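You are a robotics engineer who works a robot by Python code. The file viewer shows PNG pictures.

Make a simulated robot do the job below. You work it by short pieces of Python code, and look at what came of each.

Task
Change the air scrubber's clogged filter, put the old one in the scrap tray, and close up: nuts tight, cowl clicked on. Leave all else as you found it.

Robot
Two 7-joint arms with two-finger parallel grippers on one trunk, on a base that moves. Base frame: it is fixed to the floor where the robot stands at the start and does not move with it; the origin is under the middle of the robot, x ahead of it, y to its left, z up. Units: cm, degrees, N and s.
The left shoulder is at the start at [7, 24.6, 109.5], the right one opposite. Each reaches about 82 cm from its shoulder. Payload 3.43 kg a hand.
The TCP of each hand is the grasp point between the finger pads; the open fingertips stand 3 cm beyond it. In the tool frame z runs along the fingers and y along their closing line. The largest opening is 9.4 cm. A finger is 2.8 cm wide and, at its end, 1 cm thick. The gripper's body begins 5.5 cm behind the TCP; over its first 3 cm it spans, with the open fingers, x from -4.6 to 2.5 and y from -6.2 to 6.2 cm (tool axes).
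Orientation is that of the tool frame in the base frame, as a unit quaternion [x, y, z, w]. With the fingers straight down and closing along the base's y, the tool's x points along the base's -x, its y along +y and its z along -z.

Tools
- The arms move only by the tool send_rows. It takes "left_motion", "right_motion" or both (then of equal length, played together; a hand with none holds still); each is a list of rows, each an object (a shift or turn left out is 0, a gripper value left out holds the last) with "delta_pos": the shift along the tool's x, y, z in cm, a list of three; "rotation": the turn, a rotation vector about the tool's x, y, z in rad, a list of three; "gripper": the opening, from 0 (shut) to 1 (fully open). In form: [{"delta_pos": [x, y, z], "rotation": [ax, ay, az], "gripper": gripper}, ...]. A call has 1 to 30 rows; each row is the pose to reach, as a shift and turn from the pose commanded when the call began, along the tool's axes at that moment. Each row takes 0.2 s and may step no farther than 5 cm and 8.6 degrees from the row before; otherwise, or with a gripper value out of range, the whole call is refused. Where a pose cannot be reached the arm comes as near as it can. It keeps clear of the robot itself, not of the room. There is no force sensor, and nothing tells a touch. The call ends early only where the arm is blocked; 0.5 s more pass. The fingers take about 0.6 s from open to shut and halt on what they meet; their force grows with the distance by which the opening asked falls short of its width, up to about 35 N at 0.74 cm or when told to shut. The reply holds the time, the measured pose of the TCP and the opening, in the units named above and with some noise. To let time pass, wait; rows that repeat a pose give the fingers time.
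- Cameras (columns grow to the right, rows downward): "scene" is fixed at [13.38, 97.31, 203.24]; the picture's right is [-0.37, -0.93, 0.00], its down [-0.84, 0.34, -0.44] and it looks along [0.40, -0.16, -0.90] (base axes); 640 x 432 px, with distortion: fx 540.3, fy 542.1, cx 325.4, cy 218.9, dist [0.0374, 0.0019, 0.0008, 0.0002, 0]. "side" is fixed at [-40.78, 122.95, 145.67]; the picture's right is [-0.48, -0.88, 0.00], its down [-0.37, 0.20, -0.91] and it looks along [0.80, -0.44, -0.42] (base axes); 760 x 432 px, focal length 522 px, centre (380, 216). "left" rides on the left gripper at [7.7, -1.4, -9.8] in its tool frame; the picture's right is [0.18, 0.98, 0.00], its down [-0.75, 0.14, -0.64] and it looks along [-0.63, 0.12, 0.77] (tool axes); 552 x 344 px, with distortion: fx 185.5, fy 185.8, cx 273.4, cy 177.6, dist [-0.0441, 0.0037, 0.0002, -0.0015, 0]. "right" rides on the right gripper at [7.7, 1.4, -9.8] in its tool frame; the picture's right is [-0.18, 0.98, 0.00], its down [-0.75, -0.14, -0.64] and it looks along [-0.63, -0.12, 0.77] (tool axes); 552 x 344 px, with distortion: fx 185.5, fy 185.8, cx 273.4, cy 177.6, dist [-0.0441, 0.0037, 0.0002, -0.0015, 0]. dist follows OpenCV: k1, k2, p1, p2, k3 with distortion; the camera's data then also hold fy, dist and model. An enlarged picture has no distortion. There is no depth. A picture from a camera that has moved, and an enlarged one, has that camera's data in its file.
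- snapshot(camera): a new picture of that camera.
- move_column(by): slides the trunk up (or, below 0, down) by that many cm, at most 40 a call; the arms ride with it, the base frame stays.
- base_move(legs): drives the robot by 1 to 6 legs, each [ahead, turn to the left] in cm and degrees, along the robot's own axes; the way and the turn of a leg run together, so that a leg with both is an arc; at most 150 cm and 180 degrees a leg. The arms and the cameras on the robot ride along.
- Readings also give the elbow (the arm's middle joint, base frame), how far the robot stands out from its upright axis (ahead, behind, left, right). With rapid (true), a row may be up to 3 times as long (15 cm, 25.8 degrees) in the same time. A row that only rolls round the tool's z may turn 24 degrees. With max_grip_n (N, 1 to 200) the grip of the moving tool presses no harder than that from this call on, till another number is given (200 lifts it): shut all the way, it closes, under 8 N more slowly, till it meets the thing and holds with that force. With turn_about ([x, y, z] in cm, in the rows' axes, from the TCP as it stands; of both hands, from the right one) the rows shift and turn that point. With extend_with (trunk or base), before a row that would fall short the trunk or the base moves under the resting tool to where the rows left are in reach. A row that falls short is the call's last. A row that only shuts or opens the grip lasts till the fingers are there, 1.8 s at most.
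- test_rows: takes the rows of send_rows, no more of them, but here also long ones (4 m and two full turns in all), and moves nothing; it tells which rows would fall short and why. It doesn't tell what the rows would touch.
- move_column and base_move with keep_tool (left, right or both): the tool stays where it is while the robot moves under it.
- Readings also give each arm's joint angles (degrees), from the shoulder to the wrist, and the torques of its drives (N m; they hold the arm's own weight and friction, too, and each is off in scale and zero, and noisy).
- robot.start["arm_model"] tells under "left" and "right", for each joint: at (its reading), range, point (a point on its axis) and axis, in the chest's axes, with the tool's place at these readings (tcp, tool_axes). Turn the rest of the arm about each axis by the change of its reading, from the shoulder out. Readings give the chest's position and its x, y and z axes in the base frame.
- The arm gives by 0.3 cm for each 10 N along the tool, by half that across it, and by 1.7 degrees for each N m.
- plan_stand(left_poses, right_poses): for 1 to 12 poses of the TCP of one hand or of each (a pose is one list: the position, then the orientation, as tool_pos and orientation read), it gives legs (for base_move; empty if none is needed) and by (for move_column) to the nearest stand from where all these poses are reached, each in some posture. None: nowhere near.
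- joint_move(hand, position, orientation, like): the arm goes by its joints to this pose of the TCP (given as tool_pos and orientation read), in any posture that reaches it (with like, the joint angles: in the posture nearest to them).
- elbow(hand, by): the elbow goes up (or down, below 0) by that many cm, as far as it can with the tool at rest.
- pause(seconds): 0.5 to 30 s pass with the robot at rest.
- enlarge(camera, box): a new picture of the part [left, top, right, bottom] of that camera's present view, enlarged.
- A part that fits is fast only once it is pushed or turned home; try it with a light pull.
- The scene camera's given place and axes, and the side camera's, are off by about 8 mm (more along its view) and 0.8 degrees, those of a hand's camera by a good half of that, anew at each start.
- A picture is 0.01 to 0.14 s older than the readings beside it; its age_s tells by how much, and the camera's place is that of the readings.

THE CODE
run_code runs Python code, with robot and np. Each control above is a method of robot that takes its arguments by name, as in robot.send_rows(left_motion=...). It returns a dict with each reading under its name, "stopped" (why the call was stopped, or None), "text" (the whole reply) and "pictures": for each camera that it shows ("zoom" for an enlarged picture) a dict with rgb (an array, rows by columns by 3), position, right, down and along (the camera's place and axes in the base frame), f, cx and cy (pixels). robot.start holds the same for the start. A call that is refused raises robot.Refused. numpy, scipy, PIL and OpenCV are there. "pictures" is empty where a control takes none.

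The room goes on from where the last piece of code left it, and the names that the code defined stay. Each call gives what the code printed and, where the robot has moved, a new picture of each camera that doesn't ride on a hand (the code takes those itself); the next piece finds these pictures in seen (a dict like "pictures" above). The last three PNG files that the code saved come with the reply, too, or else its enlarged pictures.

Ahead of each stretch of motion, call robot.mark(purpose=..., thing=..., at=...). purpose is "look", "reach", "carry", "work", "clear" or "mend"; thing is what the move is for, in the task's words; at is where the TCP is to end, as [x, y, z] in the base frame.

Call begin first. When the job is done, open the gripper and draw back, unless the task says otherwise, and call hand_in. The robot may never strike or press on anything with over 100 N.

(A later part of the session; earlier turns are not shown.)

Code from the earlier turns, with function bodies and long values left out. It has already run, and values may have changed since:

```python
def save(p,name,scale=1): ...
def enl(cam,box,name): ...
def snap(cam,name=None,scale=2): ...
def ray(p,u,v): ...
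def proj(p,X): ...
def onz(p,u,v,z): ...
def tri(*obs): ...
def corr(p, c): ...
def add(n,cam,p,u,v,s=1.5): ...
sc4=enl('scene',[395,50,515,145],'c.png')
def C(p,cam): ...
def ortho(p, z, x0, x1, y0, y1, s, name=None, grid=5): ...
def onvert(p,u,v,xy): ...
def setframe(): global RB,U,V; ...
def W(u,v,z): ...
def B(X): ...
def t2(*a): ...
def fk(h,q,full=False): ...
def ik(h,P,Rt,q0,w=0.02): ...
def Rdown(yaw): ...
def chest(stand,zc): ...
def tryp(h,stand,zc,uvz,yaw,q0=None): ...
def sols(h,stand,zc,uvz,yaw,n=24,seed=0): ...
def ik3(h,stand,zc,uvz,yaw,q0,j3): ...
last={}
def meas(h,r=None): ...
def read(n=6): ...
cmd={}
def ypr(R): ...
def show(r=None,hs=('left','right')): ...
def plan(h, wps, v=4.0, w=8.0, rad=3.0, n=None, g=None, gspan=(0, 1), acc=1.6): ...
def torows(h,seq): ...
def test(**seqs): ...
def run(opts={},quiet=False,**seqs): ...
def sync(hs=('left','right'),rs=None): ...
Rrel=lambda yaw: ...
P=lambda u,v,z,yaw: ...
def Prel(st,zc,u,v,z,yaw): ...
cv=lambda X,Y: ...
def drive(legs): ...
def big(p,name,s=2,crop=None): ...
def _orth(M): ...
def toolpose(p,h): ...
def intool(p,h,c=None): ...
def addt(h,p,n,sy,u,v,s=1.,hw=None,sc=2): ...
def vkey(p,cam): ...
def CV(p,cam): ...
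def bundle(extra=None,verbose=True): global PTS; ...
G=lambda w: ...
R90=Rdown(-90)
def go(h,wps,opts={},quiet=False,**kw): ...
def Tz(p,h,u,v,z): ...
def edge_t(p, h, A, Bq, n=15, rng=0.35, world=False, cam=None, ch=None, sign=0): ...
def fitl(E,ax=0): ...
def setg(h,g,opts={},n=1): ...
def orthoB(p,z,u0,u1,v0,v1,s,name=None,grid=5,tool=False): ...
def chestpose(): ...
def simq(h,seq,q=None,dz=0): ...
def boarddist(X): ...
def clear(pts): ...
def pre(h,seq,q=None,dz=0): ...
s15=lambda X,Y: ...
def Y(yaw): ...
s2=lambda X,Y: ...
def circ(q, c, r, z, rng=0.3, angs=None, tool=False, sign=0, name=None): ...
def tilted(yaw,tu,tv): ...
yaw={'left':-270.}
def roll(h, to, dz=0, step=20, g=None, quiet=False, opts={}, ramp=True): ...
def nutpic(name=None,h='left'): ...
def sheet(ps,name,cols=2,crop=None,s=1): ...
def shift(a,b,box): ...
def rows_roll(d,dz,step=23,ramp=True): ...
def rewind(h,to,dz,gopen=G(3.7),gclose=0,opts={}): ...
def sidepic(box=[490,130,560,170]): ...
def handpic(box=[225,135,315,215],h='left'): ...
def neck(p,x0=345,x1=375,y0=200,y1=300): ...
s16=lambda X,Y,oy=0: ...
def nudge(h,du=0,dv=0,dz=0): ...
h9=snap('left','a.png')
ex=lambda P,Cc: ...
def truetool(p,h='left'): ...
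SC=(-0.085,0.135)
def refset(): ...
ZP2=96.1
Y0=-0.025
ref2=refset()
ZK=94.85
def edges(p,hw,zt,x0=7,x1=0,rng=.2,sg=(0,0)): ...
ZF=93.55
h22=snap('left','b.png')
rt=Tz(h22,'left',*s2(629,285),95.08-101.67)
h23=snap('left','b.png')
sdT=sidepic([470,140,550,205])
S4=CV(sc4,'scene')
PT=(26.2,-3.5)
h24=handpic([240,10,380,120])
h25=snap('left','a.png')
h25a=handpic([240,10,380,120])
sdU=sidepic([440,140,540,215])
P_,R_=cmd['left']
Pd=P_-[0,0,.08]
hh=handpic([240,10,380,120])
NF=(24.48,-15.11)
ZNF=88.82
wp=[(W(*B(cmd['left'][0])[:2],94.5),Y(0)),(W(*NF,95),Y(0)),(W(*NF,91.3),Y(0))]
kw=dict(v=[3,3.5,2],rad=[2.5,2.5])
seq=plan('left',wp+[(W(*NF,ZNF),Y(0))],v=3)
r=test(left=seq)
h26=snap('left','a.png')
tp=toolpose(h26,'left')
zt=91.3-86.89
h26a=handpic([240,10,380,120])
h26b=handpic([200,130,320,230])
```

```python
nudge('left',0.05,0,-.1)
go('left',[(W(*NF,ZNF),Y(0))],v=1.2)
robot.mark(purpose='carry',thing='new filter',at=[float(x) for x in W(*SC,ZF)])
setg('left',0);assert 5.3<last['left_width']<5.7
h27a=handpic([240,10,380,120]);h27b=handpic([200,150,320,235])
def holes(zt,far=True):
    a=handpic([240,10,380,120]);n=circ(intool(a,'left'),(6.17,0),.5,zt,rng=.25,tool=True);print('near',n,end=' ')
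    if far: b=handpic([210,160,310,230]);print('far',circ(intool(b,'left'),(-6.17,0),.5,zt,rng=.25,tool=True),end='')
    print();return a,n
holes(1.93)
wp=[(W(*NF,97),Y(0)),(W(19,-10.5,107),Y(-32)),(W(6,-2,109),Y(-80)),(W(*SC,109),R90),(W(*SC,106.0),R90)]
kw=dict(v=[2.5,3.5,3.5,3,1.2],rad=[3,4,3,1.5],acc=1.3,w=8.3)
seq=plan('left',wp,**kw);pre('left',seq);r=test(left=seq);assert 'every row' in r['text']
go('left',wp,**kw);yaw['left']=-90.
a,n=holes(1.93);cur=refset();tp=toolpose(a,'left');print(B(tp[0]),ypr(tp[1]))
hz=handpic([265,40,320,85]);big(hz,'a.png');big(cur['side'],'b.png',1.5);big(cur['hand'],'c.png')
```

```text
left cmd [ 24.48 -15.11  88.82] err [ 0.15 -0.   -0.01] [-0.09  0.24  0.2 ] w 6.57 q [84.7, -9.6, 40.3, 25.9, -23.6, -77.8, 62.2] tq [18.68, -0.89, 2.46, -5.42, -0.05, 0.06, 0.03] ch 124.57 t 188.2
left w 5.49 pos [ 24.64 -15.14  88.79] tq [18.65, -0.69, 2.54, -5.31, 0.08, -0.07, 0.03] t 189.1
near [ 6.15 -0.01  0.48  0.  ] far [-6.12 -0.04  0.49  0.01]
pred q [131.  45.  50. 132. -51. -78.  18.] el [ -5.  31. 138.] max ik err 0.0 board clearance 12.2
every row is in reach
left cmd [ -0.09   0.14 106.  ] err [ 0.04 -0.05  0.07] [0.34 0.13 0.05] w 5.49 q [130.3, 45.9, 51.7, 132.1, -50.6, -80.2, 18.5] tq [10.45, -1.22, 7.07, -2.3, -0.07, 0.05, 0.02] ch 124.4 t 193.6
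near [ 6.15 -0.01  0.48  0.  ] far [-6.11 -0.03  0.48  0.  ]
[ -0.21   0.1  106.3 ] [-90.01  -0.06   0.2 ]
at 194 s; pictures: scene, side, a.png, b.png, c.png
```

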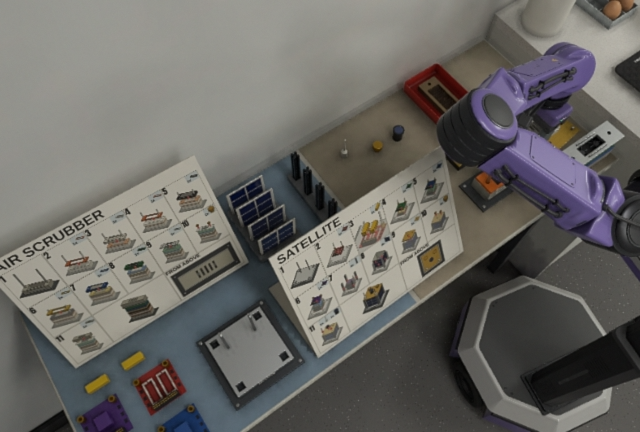

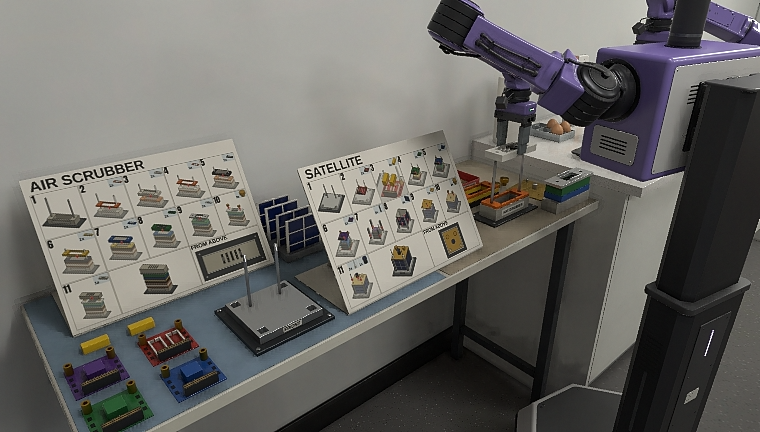

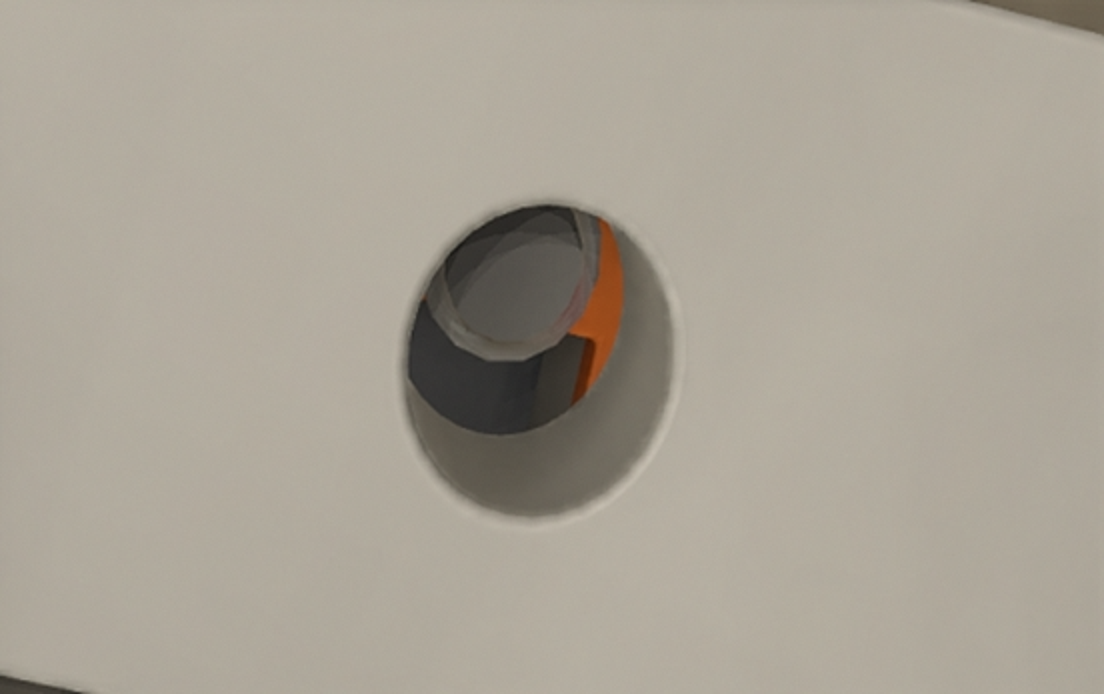

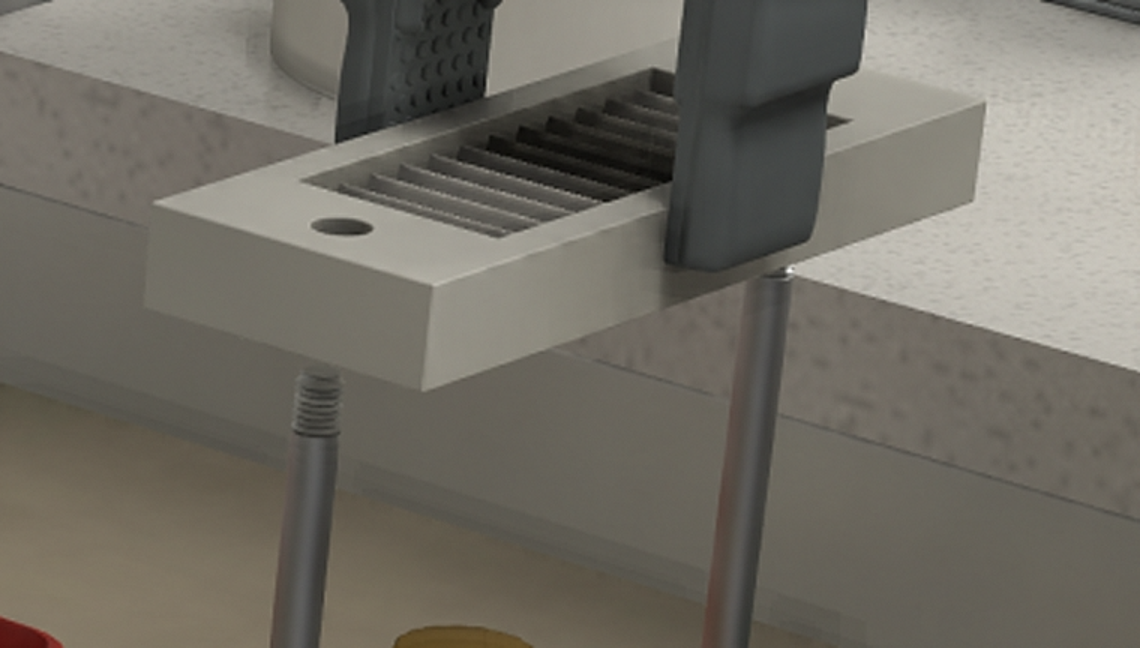

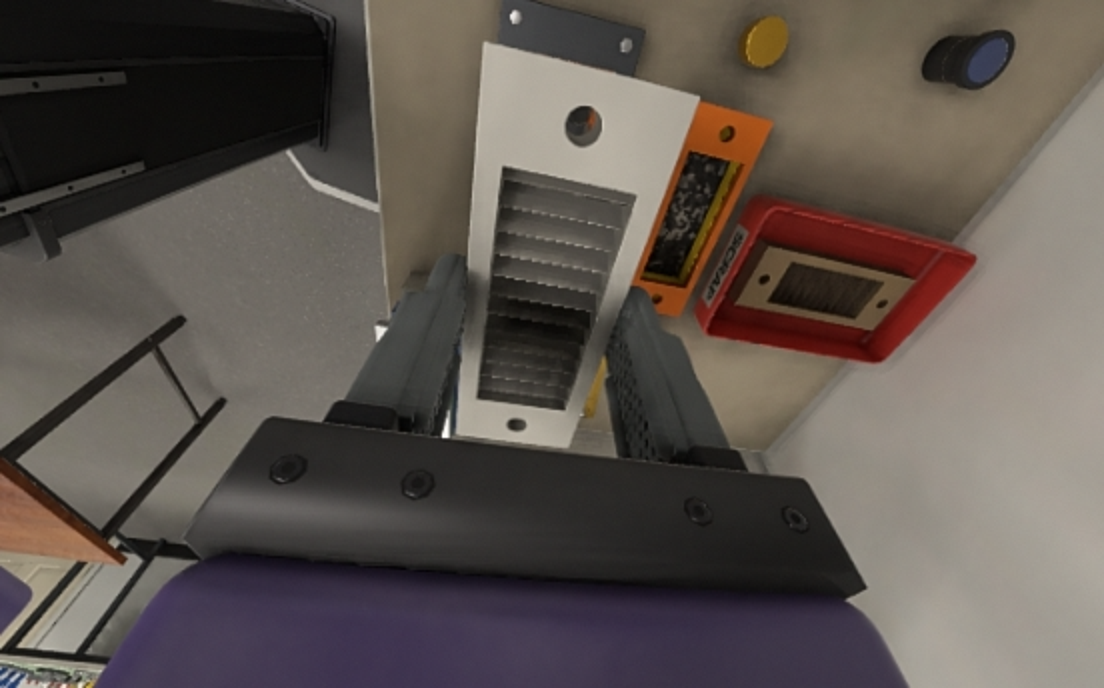

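```python
rt=Tz(hz,'left',*s2(514,260),4.48);print('rod tip',rt,'offset rod - hole',rt[:2]-n[:2]);curF=cur;rtF=rt.copy()
d=rt[:2]-n[:2]
print(d)
assert np.abs(d).max()<.35
tgt=(SC[0]+d[1],SC[1]+d[0])
go('left',[(W(*tgt,105.75),R90),(W(*tgt,104.7),R90)],v=[.4,.5],rad=0)
a,n2=holes(1.93);big(a,'a.png');sd_=sidepic([476,138,546,178]);big(sd_,'b.png',1.5)
```

```text
rod tip [6.22 0.07 4.48] offset rod - hole [0.07 0.09]
[0.07 0.09]
left cmd [  0.    0.2 104.7] err [ 0.11 -0.09  0.02] [0.34 0.13 0.05] w 5.49 q [128.7, 45.6, 50.7, 132.0, -53.4, -78.4, 18.4] tq [10.54, -1.78, 7.11, -2.06, -0.05, 0.06, -0.01] ch 124.4 t 194.8
near [ 6.15 -0.01  0.48  0.  ] far [-6.12 -0.04  0.49  0.01]
at 195 s; pictures: scene, side, a.png, b.png
```

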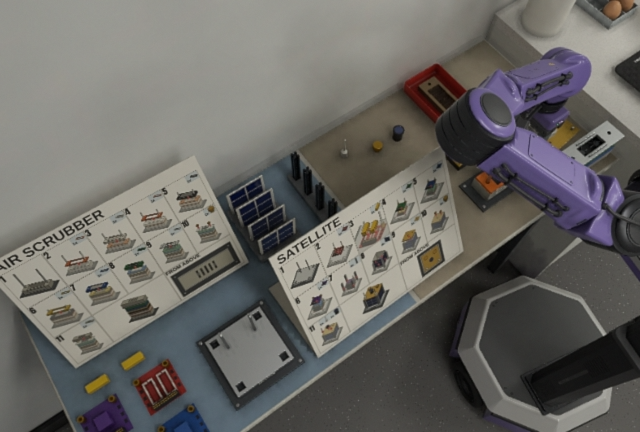

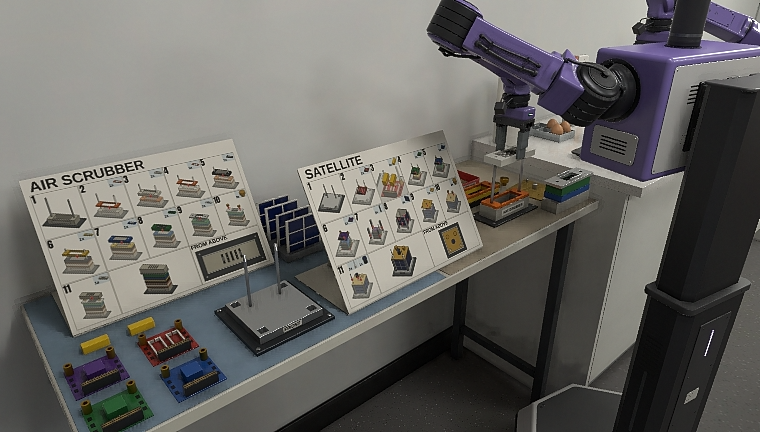

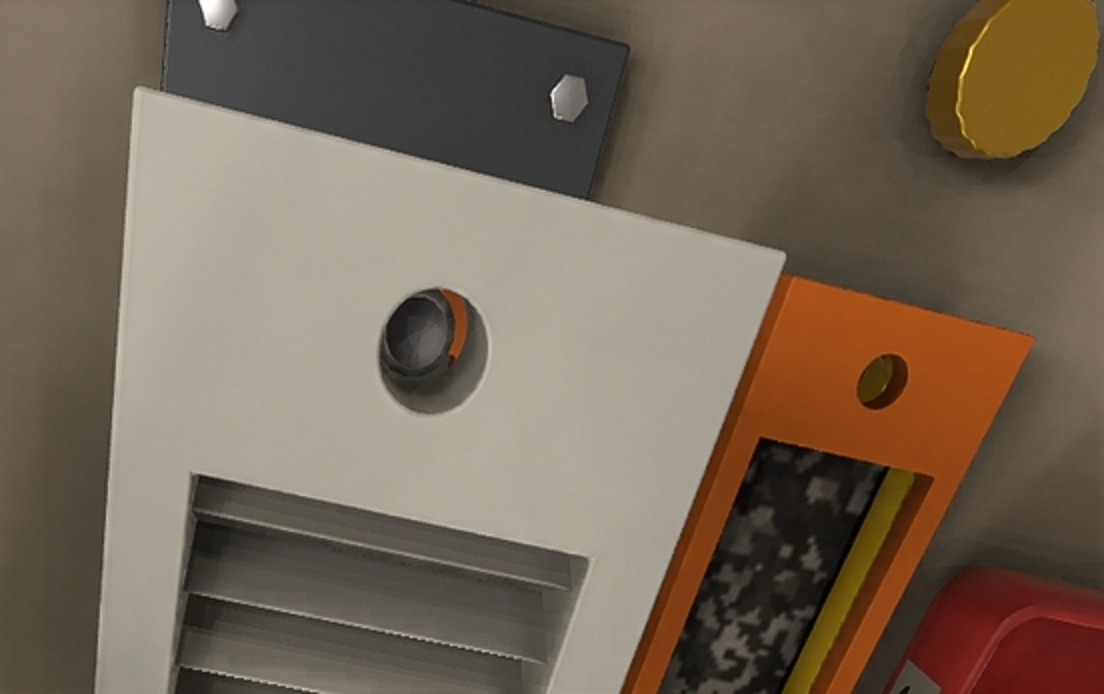

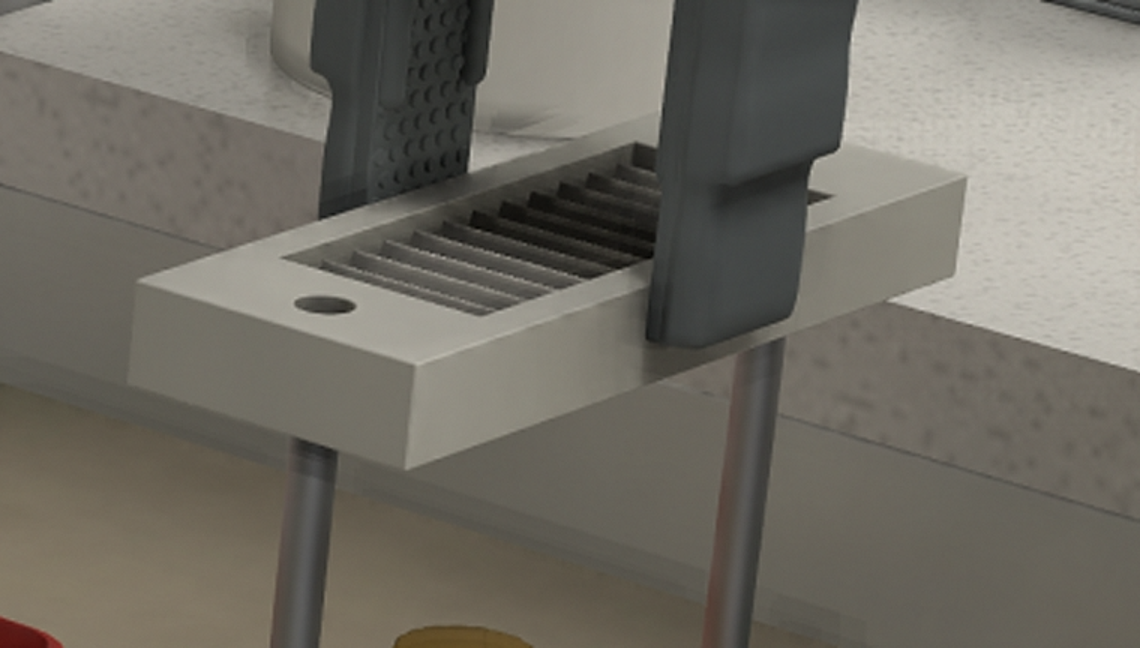

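```python
print('rod tip',Tz(a,'left',*s2(417,336),104.8-101.67))
nudge('left',0,0,.08)
tgt=(tgt[0]-.05,tgt[1])
go('left',[(W(*tgt,95),R90),(W(*tgt,93.58),R90)],v=[2.2,.7],rad=0)
sd_=sidepic([476,160,546,202]);a,n2=holes(1.93,False)
setg('left',G(6.8))
sd2=sidepic([476,160,546,202]);sheet([sd_,sd2],'a.png',cols=1)
nudge('left',du=SC[0]-tgt[0],dv=SC[1]-tgt[1])
robot.mark(purpose='reach',thing='upper gasket',at=[float(x) for x in W(10.7,-.15,91.25)])
PG2=(10.72,-0.15)
wp=[(W(*SC,104),R90),(W(*PG2,103),R90),(W(*PG2,92.8),R90)]
kw=dict(v=[3,3.5,3],rad=[4,4])
seq=plan('left',wp,**kw);pre('left',seq)
go('left',wp,**kw)
a,n=holes(92.8-88.88);h28=snap('left','b.png');tp=toolpose(a,'left');print(B(tp[0]),ypr(tp[1]))
```

```text
rod tip [ 6.12 -0.07  3.13]
left cmd [-0.05  0.2  93.58] err [ 0.14 -0.08  0.2 ] [-0.9   0.02  0.05] w 5.49 q [112.4, 41.2, 45.4, 128.0, -76.5, -65.6, 21.4] tq [8.94, -1.38, 4.78, 0.27, -0.04, 0.02, -0.03] ch 124.48 t 196.9
near [6.08 0.01 0.48 0.01] 
left w 6.79 pos [ 0.03  0.09 93.35] tq [12.16, -0.9, 6.9, -0.2, 0.09, -0.09, 0.04] t 197.4
pred q [106.  38.  50. 106. -66. -68.   3.] el [  0.  26. 129.] max ik err 0.0 board clearance 6.4
left cmd [10.72 -0.15 92.8 ] err [ 0.02 -0.01  0.06] [-0.23  0.11 -0.04] w 6.79 q [105.7, 37.6, 49.9, 105.4, -66.1, -67.7, 2.4] tq [14.11, -0.32, 8.2, -1.22, -0.05, 0.06, 0.06] ch 124.68 t 200.1
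near [ 6.18 -0.02  0.48  0.  ] far [-6.05 -0.02  0.49  0.  ]
[10.66 -0.17 92.85] [-90.02  -0.16  -0.22]
at 200 s; pictures: scene, side, a.png, b.png
```

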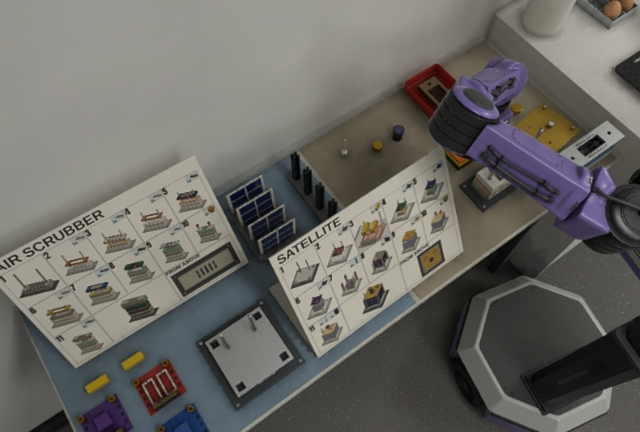

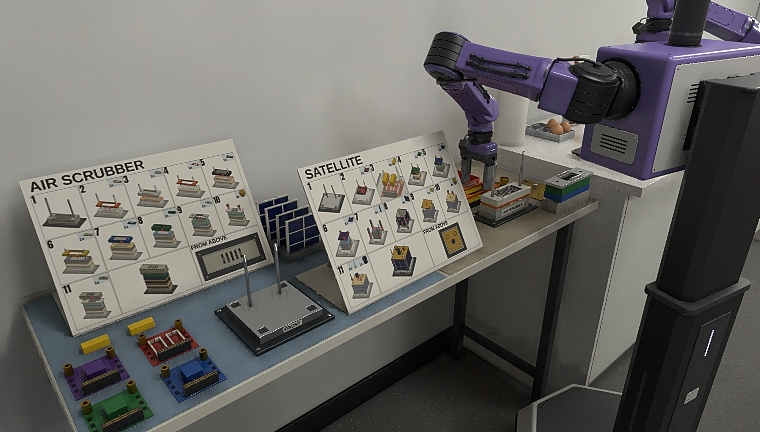

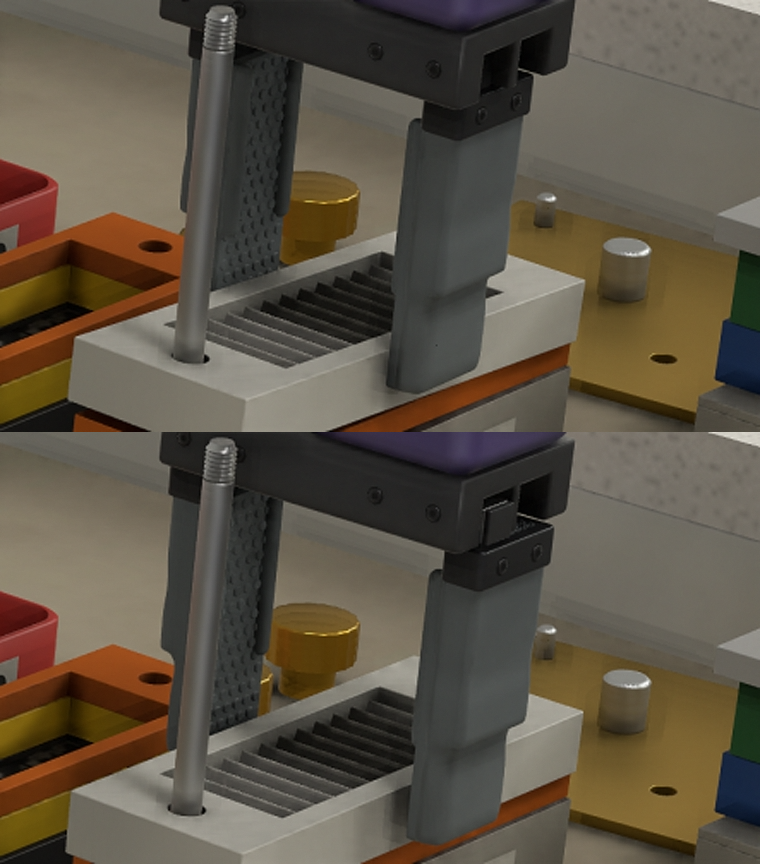

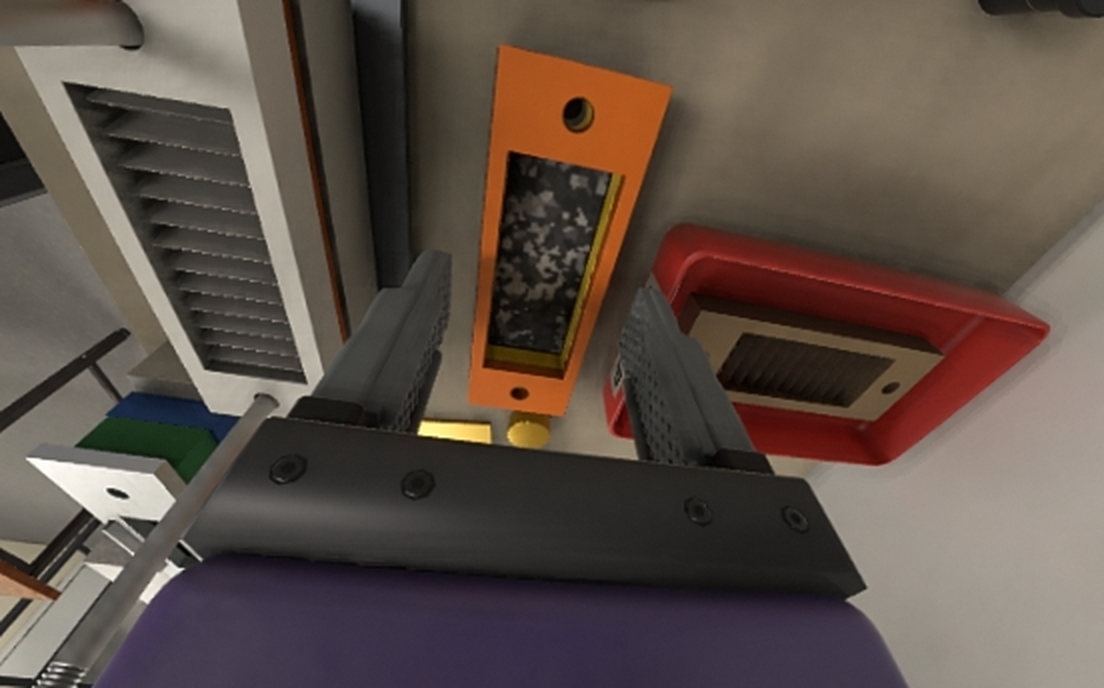

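```python
nudge('left',0,0,.06)
sdV=sidepic([470,160,550,225])
go('left',[(W(*PG2,91.24),R90)],v=.9)
robot.mark(purpose='carry',thing='upper gasket',at=[float(x) for x in W(*SC,ZK)])
setg('left',0);assert 4.95<last['left_width']<5.3
wp=[(W(*PG2,93),R90),(W(*PG2,107),R90),(W(*SC,108.5),R90),(W(*SC,105.45),R90)]
kw=dict(v=[1,3.5,3.5,1.2],rad=[0,3,1.8],acc=1.4)
seq=plan('left',wp,**kw);pre('left',seq)
go('left',wp,**kw)
a,n=holes(2.4);cur=refset();tp=toolpose(a,'left');print(B(tp[0]),ypr(tp[1]))
hz=handpic([265,40,320,85]);big(hz,'a.png');big(sdV,'b.png',1.5);big(cur['hand'],'c.png')
```

```text
left cmd [10.72 -0.15 91.24] err [ 0.15  0.11 -0.12] [-0.23  0.11 -0.04] w 6.79 q [103.8, 36.6, 49.2, 104.0, -67.9, -65.6, 1.9] tq [14.12, -0.05, 7.63, -1.25, -0.07, 0.04, -0.03] ch 124.68 t 201.3
left w 5.08 pos [10.89 -0.02 91.11] tq [14.51, -0.71, 7.94, -1.07, 0.02, 0.02, 0.01] t 202.2
pred q [129.  46.  51. 132. -53. -79.  19.] el [ -5.  31. 137.] max ik err 0.0 board clearance 6.0
left cmd [ -0.09   0.14 105.45] err [ 0.29 -0.01 -0.06] [-0.07  0.09 -0.04] w 5.08 q [129.6, 45.9, 50.9, 132.0, -52.2, -79.0, 18.1] tq [10.27, -1.46, 7.05, -2.06, -0.06, 0.05, 0.05] ch 124.4 t 205.3
near [ 6.11 -0.02  0.48  0.01] far [-6.28 -0.    0.49  0.01]
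[  0.02   0.17 105.48] [-90.01  -0.06   0.04]
at 205 s; pictures: scene, side, a.png, b.png, c.png
```

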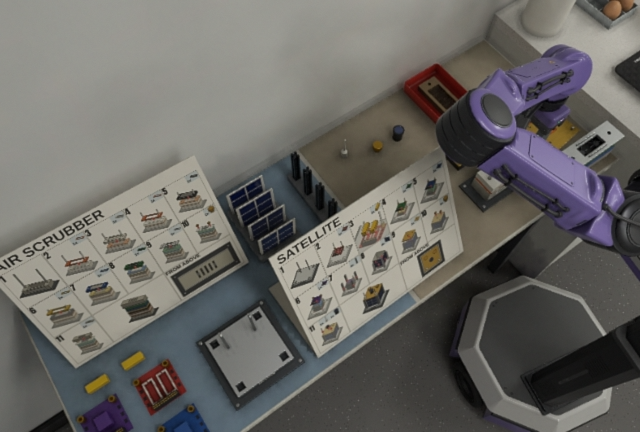

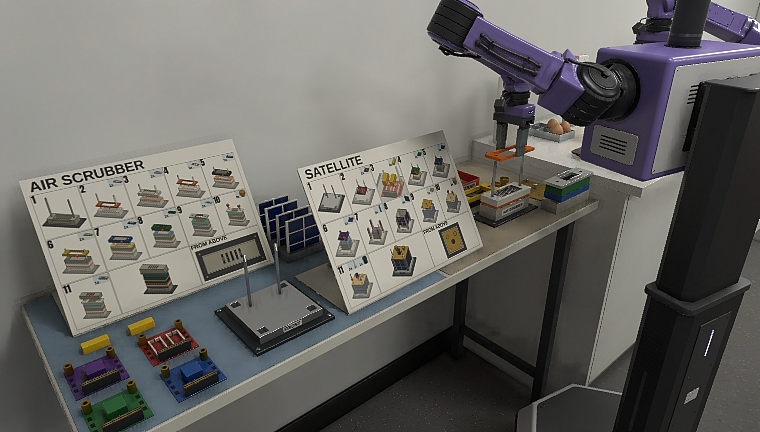

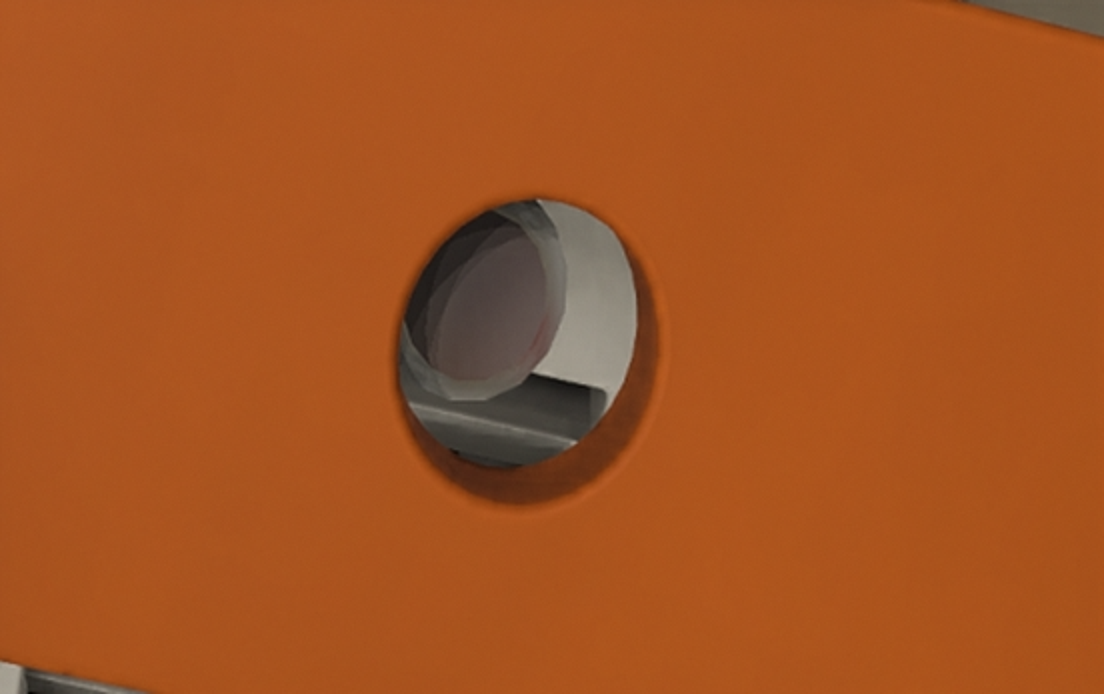

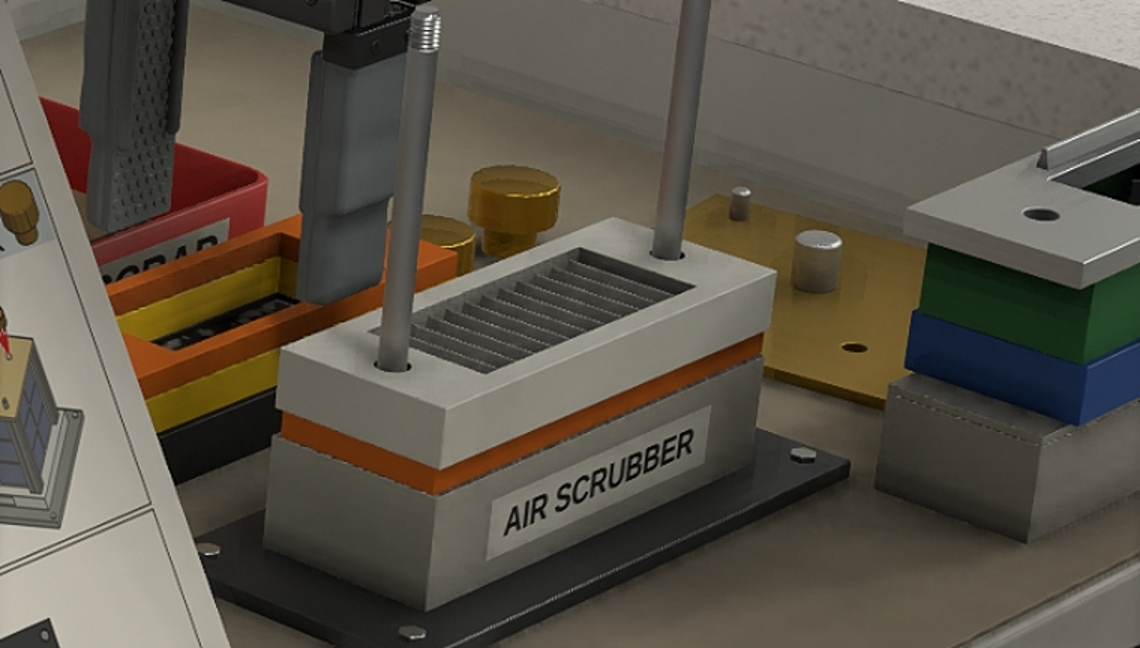

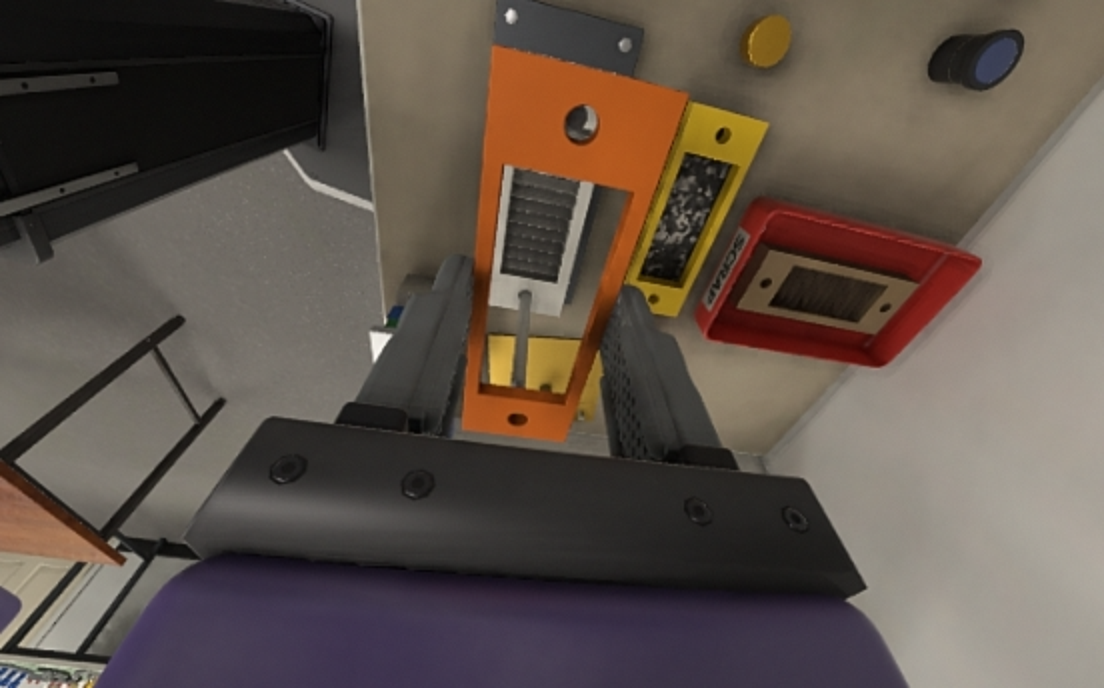

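```python
rt=Tz(hz,'left',*s2(477,294),3.78);d=rt[:2]-n[:2];print('rod tip',rt,'offset',d);curG=cur;rtG=rt.copy()
assert np.abs(d).max()<.35
tgt=(SC[0]+d[1],SC[1]+d[0])
go('left',[(W(*tgt,105.2),R90),(W(*tgt,104.1),R90)],v=[.4,.5],rad=0)
a,n2=holes(2.4);hz=handpic([265,40,320,85]);big(hz,'a.png')
```

```text
rod tip [ 6.14 -0.11  3.78] offset [ 0.03 -0.09]
left cmd [ -0.18   0.16 104.1 ] err [ 0.14 -0.02 -0.14] [-0.07  0.09  0.05] w 5.08 q [128.0, 45.3, 49.9, 132.1, -55.1, -77.0, 18.4] tq [10.45, -1.79, 7.03, -2.09, -0.05, 0.06, 0.02] ch 124.39 t 206.4
near [ 6.21 -0.07  0.39  0.01] far [-6.17  0.02  0.39  0.02]
at 206 s; pictures: scene, side, a.png
```

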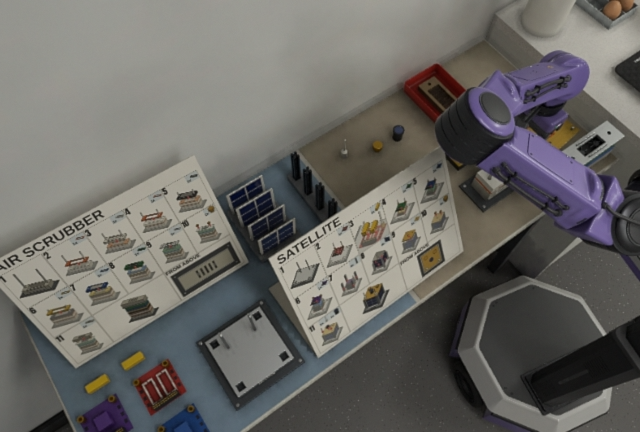

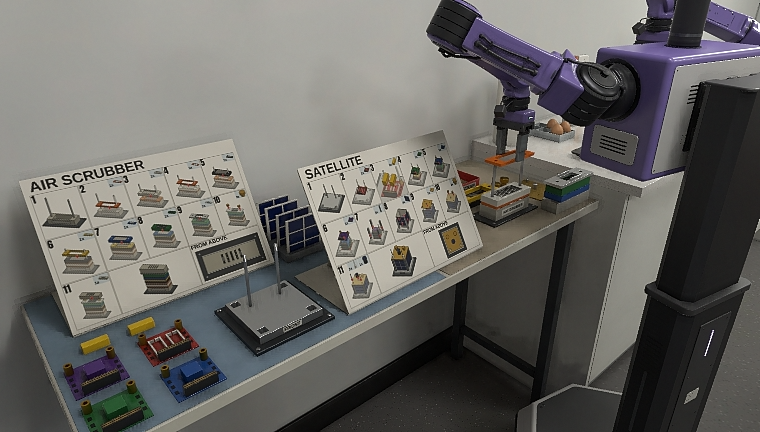

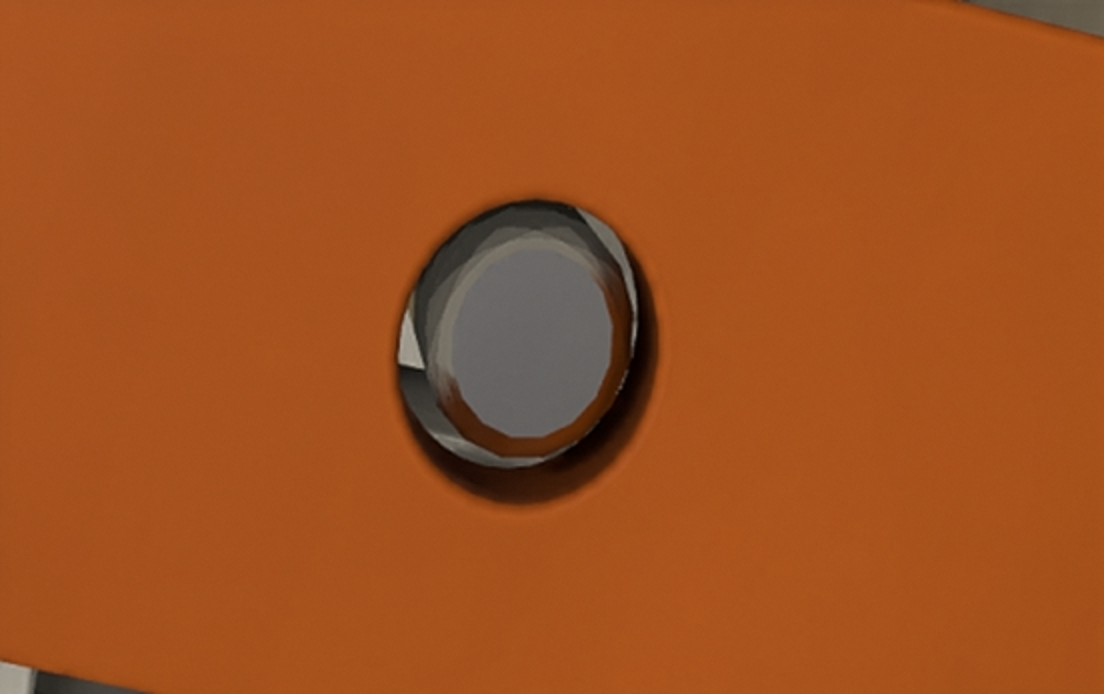

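```python
t2_=(tgt[0],tgt[1]-.07)
go('left',[(W(*t2_,96),R90),(W(*t2_,94.88),R90)],v=[2.2,.7],rad=0)
sd_=sidepic([476,160,546,202])
setg('left',G(6.8))
sd2=sidepic([476,160,546,202]);sheet([sd_,sd2],'a.png',cols=1)
nudge('left',du=SC[0]-tgt[0],dv=SC[1]-tgt[1],dz=-.05)
PB2=(10.63,-0.15)
robot.mark(purpose='reach',thing='yellow and black layers',at=[float(x) for x in W(*PB2,88.7)])
wp=[(W(*B(cmd['left'][0])[:2],104),R90),(W(*PB2,103),R90),(W(*PB2,91.6),R90)]
kw=dict(v=[3,3.5,3],rad=[4,4])
seq=plan('left',wp,**kw);pre('left',seq)
go('left',wp,**kw)
a,n=holes(91.6-88.08);h28=snap('left','b.png');tp=toolpose(a,'left');print(B(tp[0]),ypr(tp[1]))
```

```text
left cmd [-0.18  0.09 94.88] err [ 0.28  0.08 -0.12] [ 0.07 -0.09 -0.04] w 5.08 q [114.4, 40.5, 45.3, 128.5, -74.1, -66.7, 21.6] tq [10.15, -1.03, 6.93, 0.57, 0.32, 0.53, -0.02] ch 124.42 t 208.2
left w 6.8 pos [-0.11  0.06 94.64] tq [11.94, -1.11, 6.84, -0.08, 0.09, -0.1, 0.0] t 208.8
pred q [105.  37.  49. 105. -67. -66.   3.] el [  0.  26. 129.] max ik err 0.0 board clearance 5.9
left cmd [10.63 -0.15 91.6 ] err [-0.04 -0.01 -0.18] [-0.09 -0.07 -0.04] w 6.8 q [104.4, 36.6, 49.1, 104.7, -67.8, -66.0, 2.7] tq [14.08, -0.9, 7.66, -0.95, -0.08, 0.05, 0.05] ch 124.63 t 211.6
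near [6.21 0.05 0.4  0.01] far [-6.2   0.13  0.49  0.01]
[10.47 -0.27 91.69] [-89.96   0.06  -0.06]
at 212 s; pictures: scene, side, a.png, b.png
```

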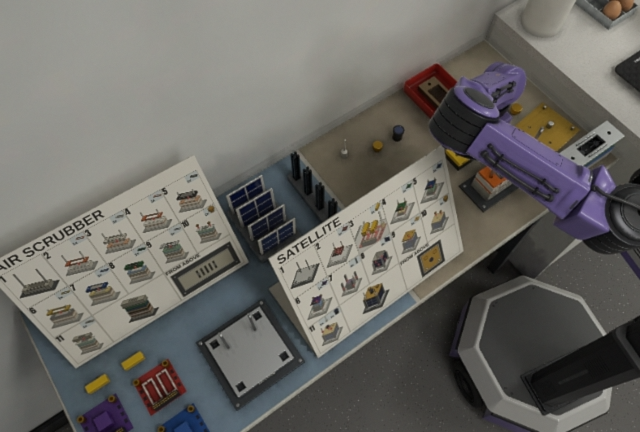

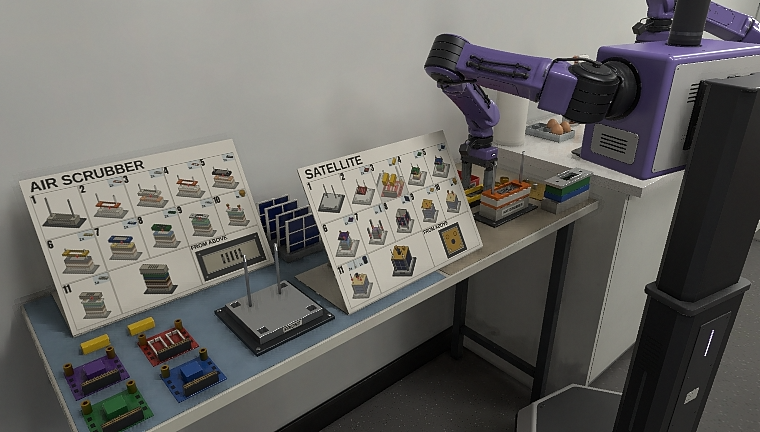

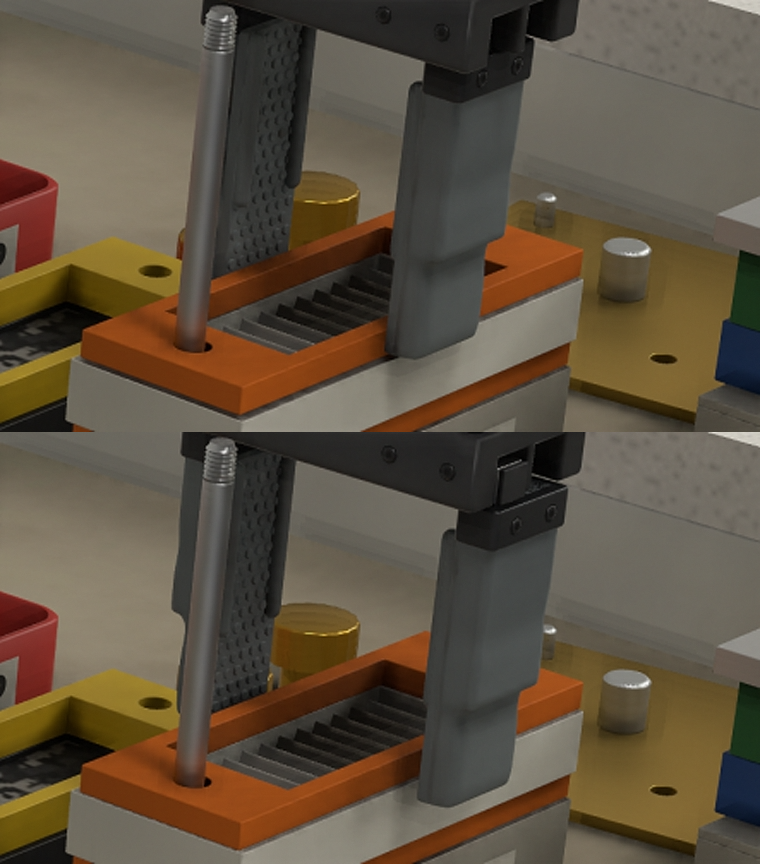

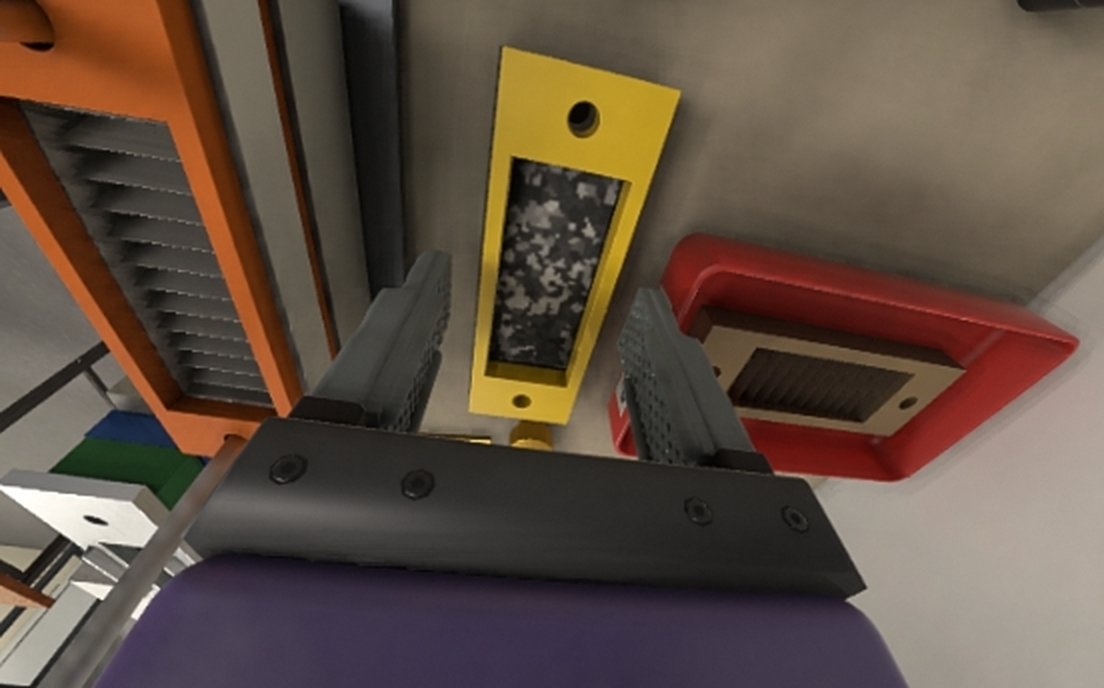

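```python
print(circ(intool(a,'left'),(6.1,0.13),.49,3.52,rng=.08,tool=True))
nudge('left',-.12,0,-.05)
go('left',[(W(*PB2,88.7),R90)],v=1.3)
a=handpic([240,10,380,120]);print('before grip',circ(intool(a,'left'),(6.1,0.0),.49,.62,rng=.12,tool=True))
robot.mark(purpose='carry',thing='yellow and black layers',at=[float(x) for x in W(*SC,ZP2)])
setg('left',0);assert 5.4<last['left_width']<5.7
wp=[(W(*PB2,90.5),R90),(W(*PB2,107.5),R90),(W(*SC,109),R90),(W(*SC,105.9),R90)]
kw=dict(v=[1,3.5,3,1.2],rad=[0,3,1.8],acc=1.2)
seq=plan('left',wp,**kw);pre('left',seq)
go('left',wp,**kw)
a=handpic([240,10,380,120]);ny=circ(intool(a,'left'),(6.1,0.0),.49,.62,rng=.12,tool=True);print('yellow hole',ny)
cur=refset();tp=toolpose(a,'left');print(B(tp[0]),ypr(tp[1]))
hz=handpic([265,45,320,90]);big(hz,'a.png');big(a,'b.png');sheet([ref2['side'],cur['side']],'c.png',cols=1)
```

```text
[6.14 0.13 0.48 0.  ]
left cmd [10.63 -0.15 88.7 ] err [0.2  0.01 0.03] [-0.09 -0.07 -0.04] w 6.8 q [101.0, 34.9, 47.9, 101.9, -70.6, -62.5, 1.6] tq [14.2, -0.57, 7.55, -1.12, -0.08, 0.06, -0.04] ch 124.63 t 212.8
before grip [ 5.96 -0.05  0.48  0.  ]
left w 5.51 pos [10.84 -0.15 88.7 ] tq [14.46, 0.15, 7.69, -0.6, -0.09, 0.06, -0.02] t 213.8
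pred q [130.  46.  51. 133. -52. -79.  18.] el [ -5.  31. 137.] max ik err 0.0 board clearance 4.9
left cmd [ -0.09   0.14 105.9 ] err [ 0.08 -0.1   0.18] [ 0.07 -0.09 -0.04] w 5.51 q [130.5, 45.8, 51.1, 132.2, -51.2, -79.3, 18.1] tq [10.48, -1.7, 7.25, -2.31, -0.08, 0.05, 0.04] ch 124.43 t 217.3
yellow hole [ 5.95 -0.01  0.49  0.01]
[ -0.15   0.07 106.03] [-90.03   0.01   0.02]
at 217 s; pictures: scene, side, a.png, b.png, c.png
```

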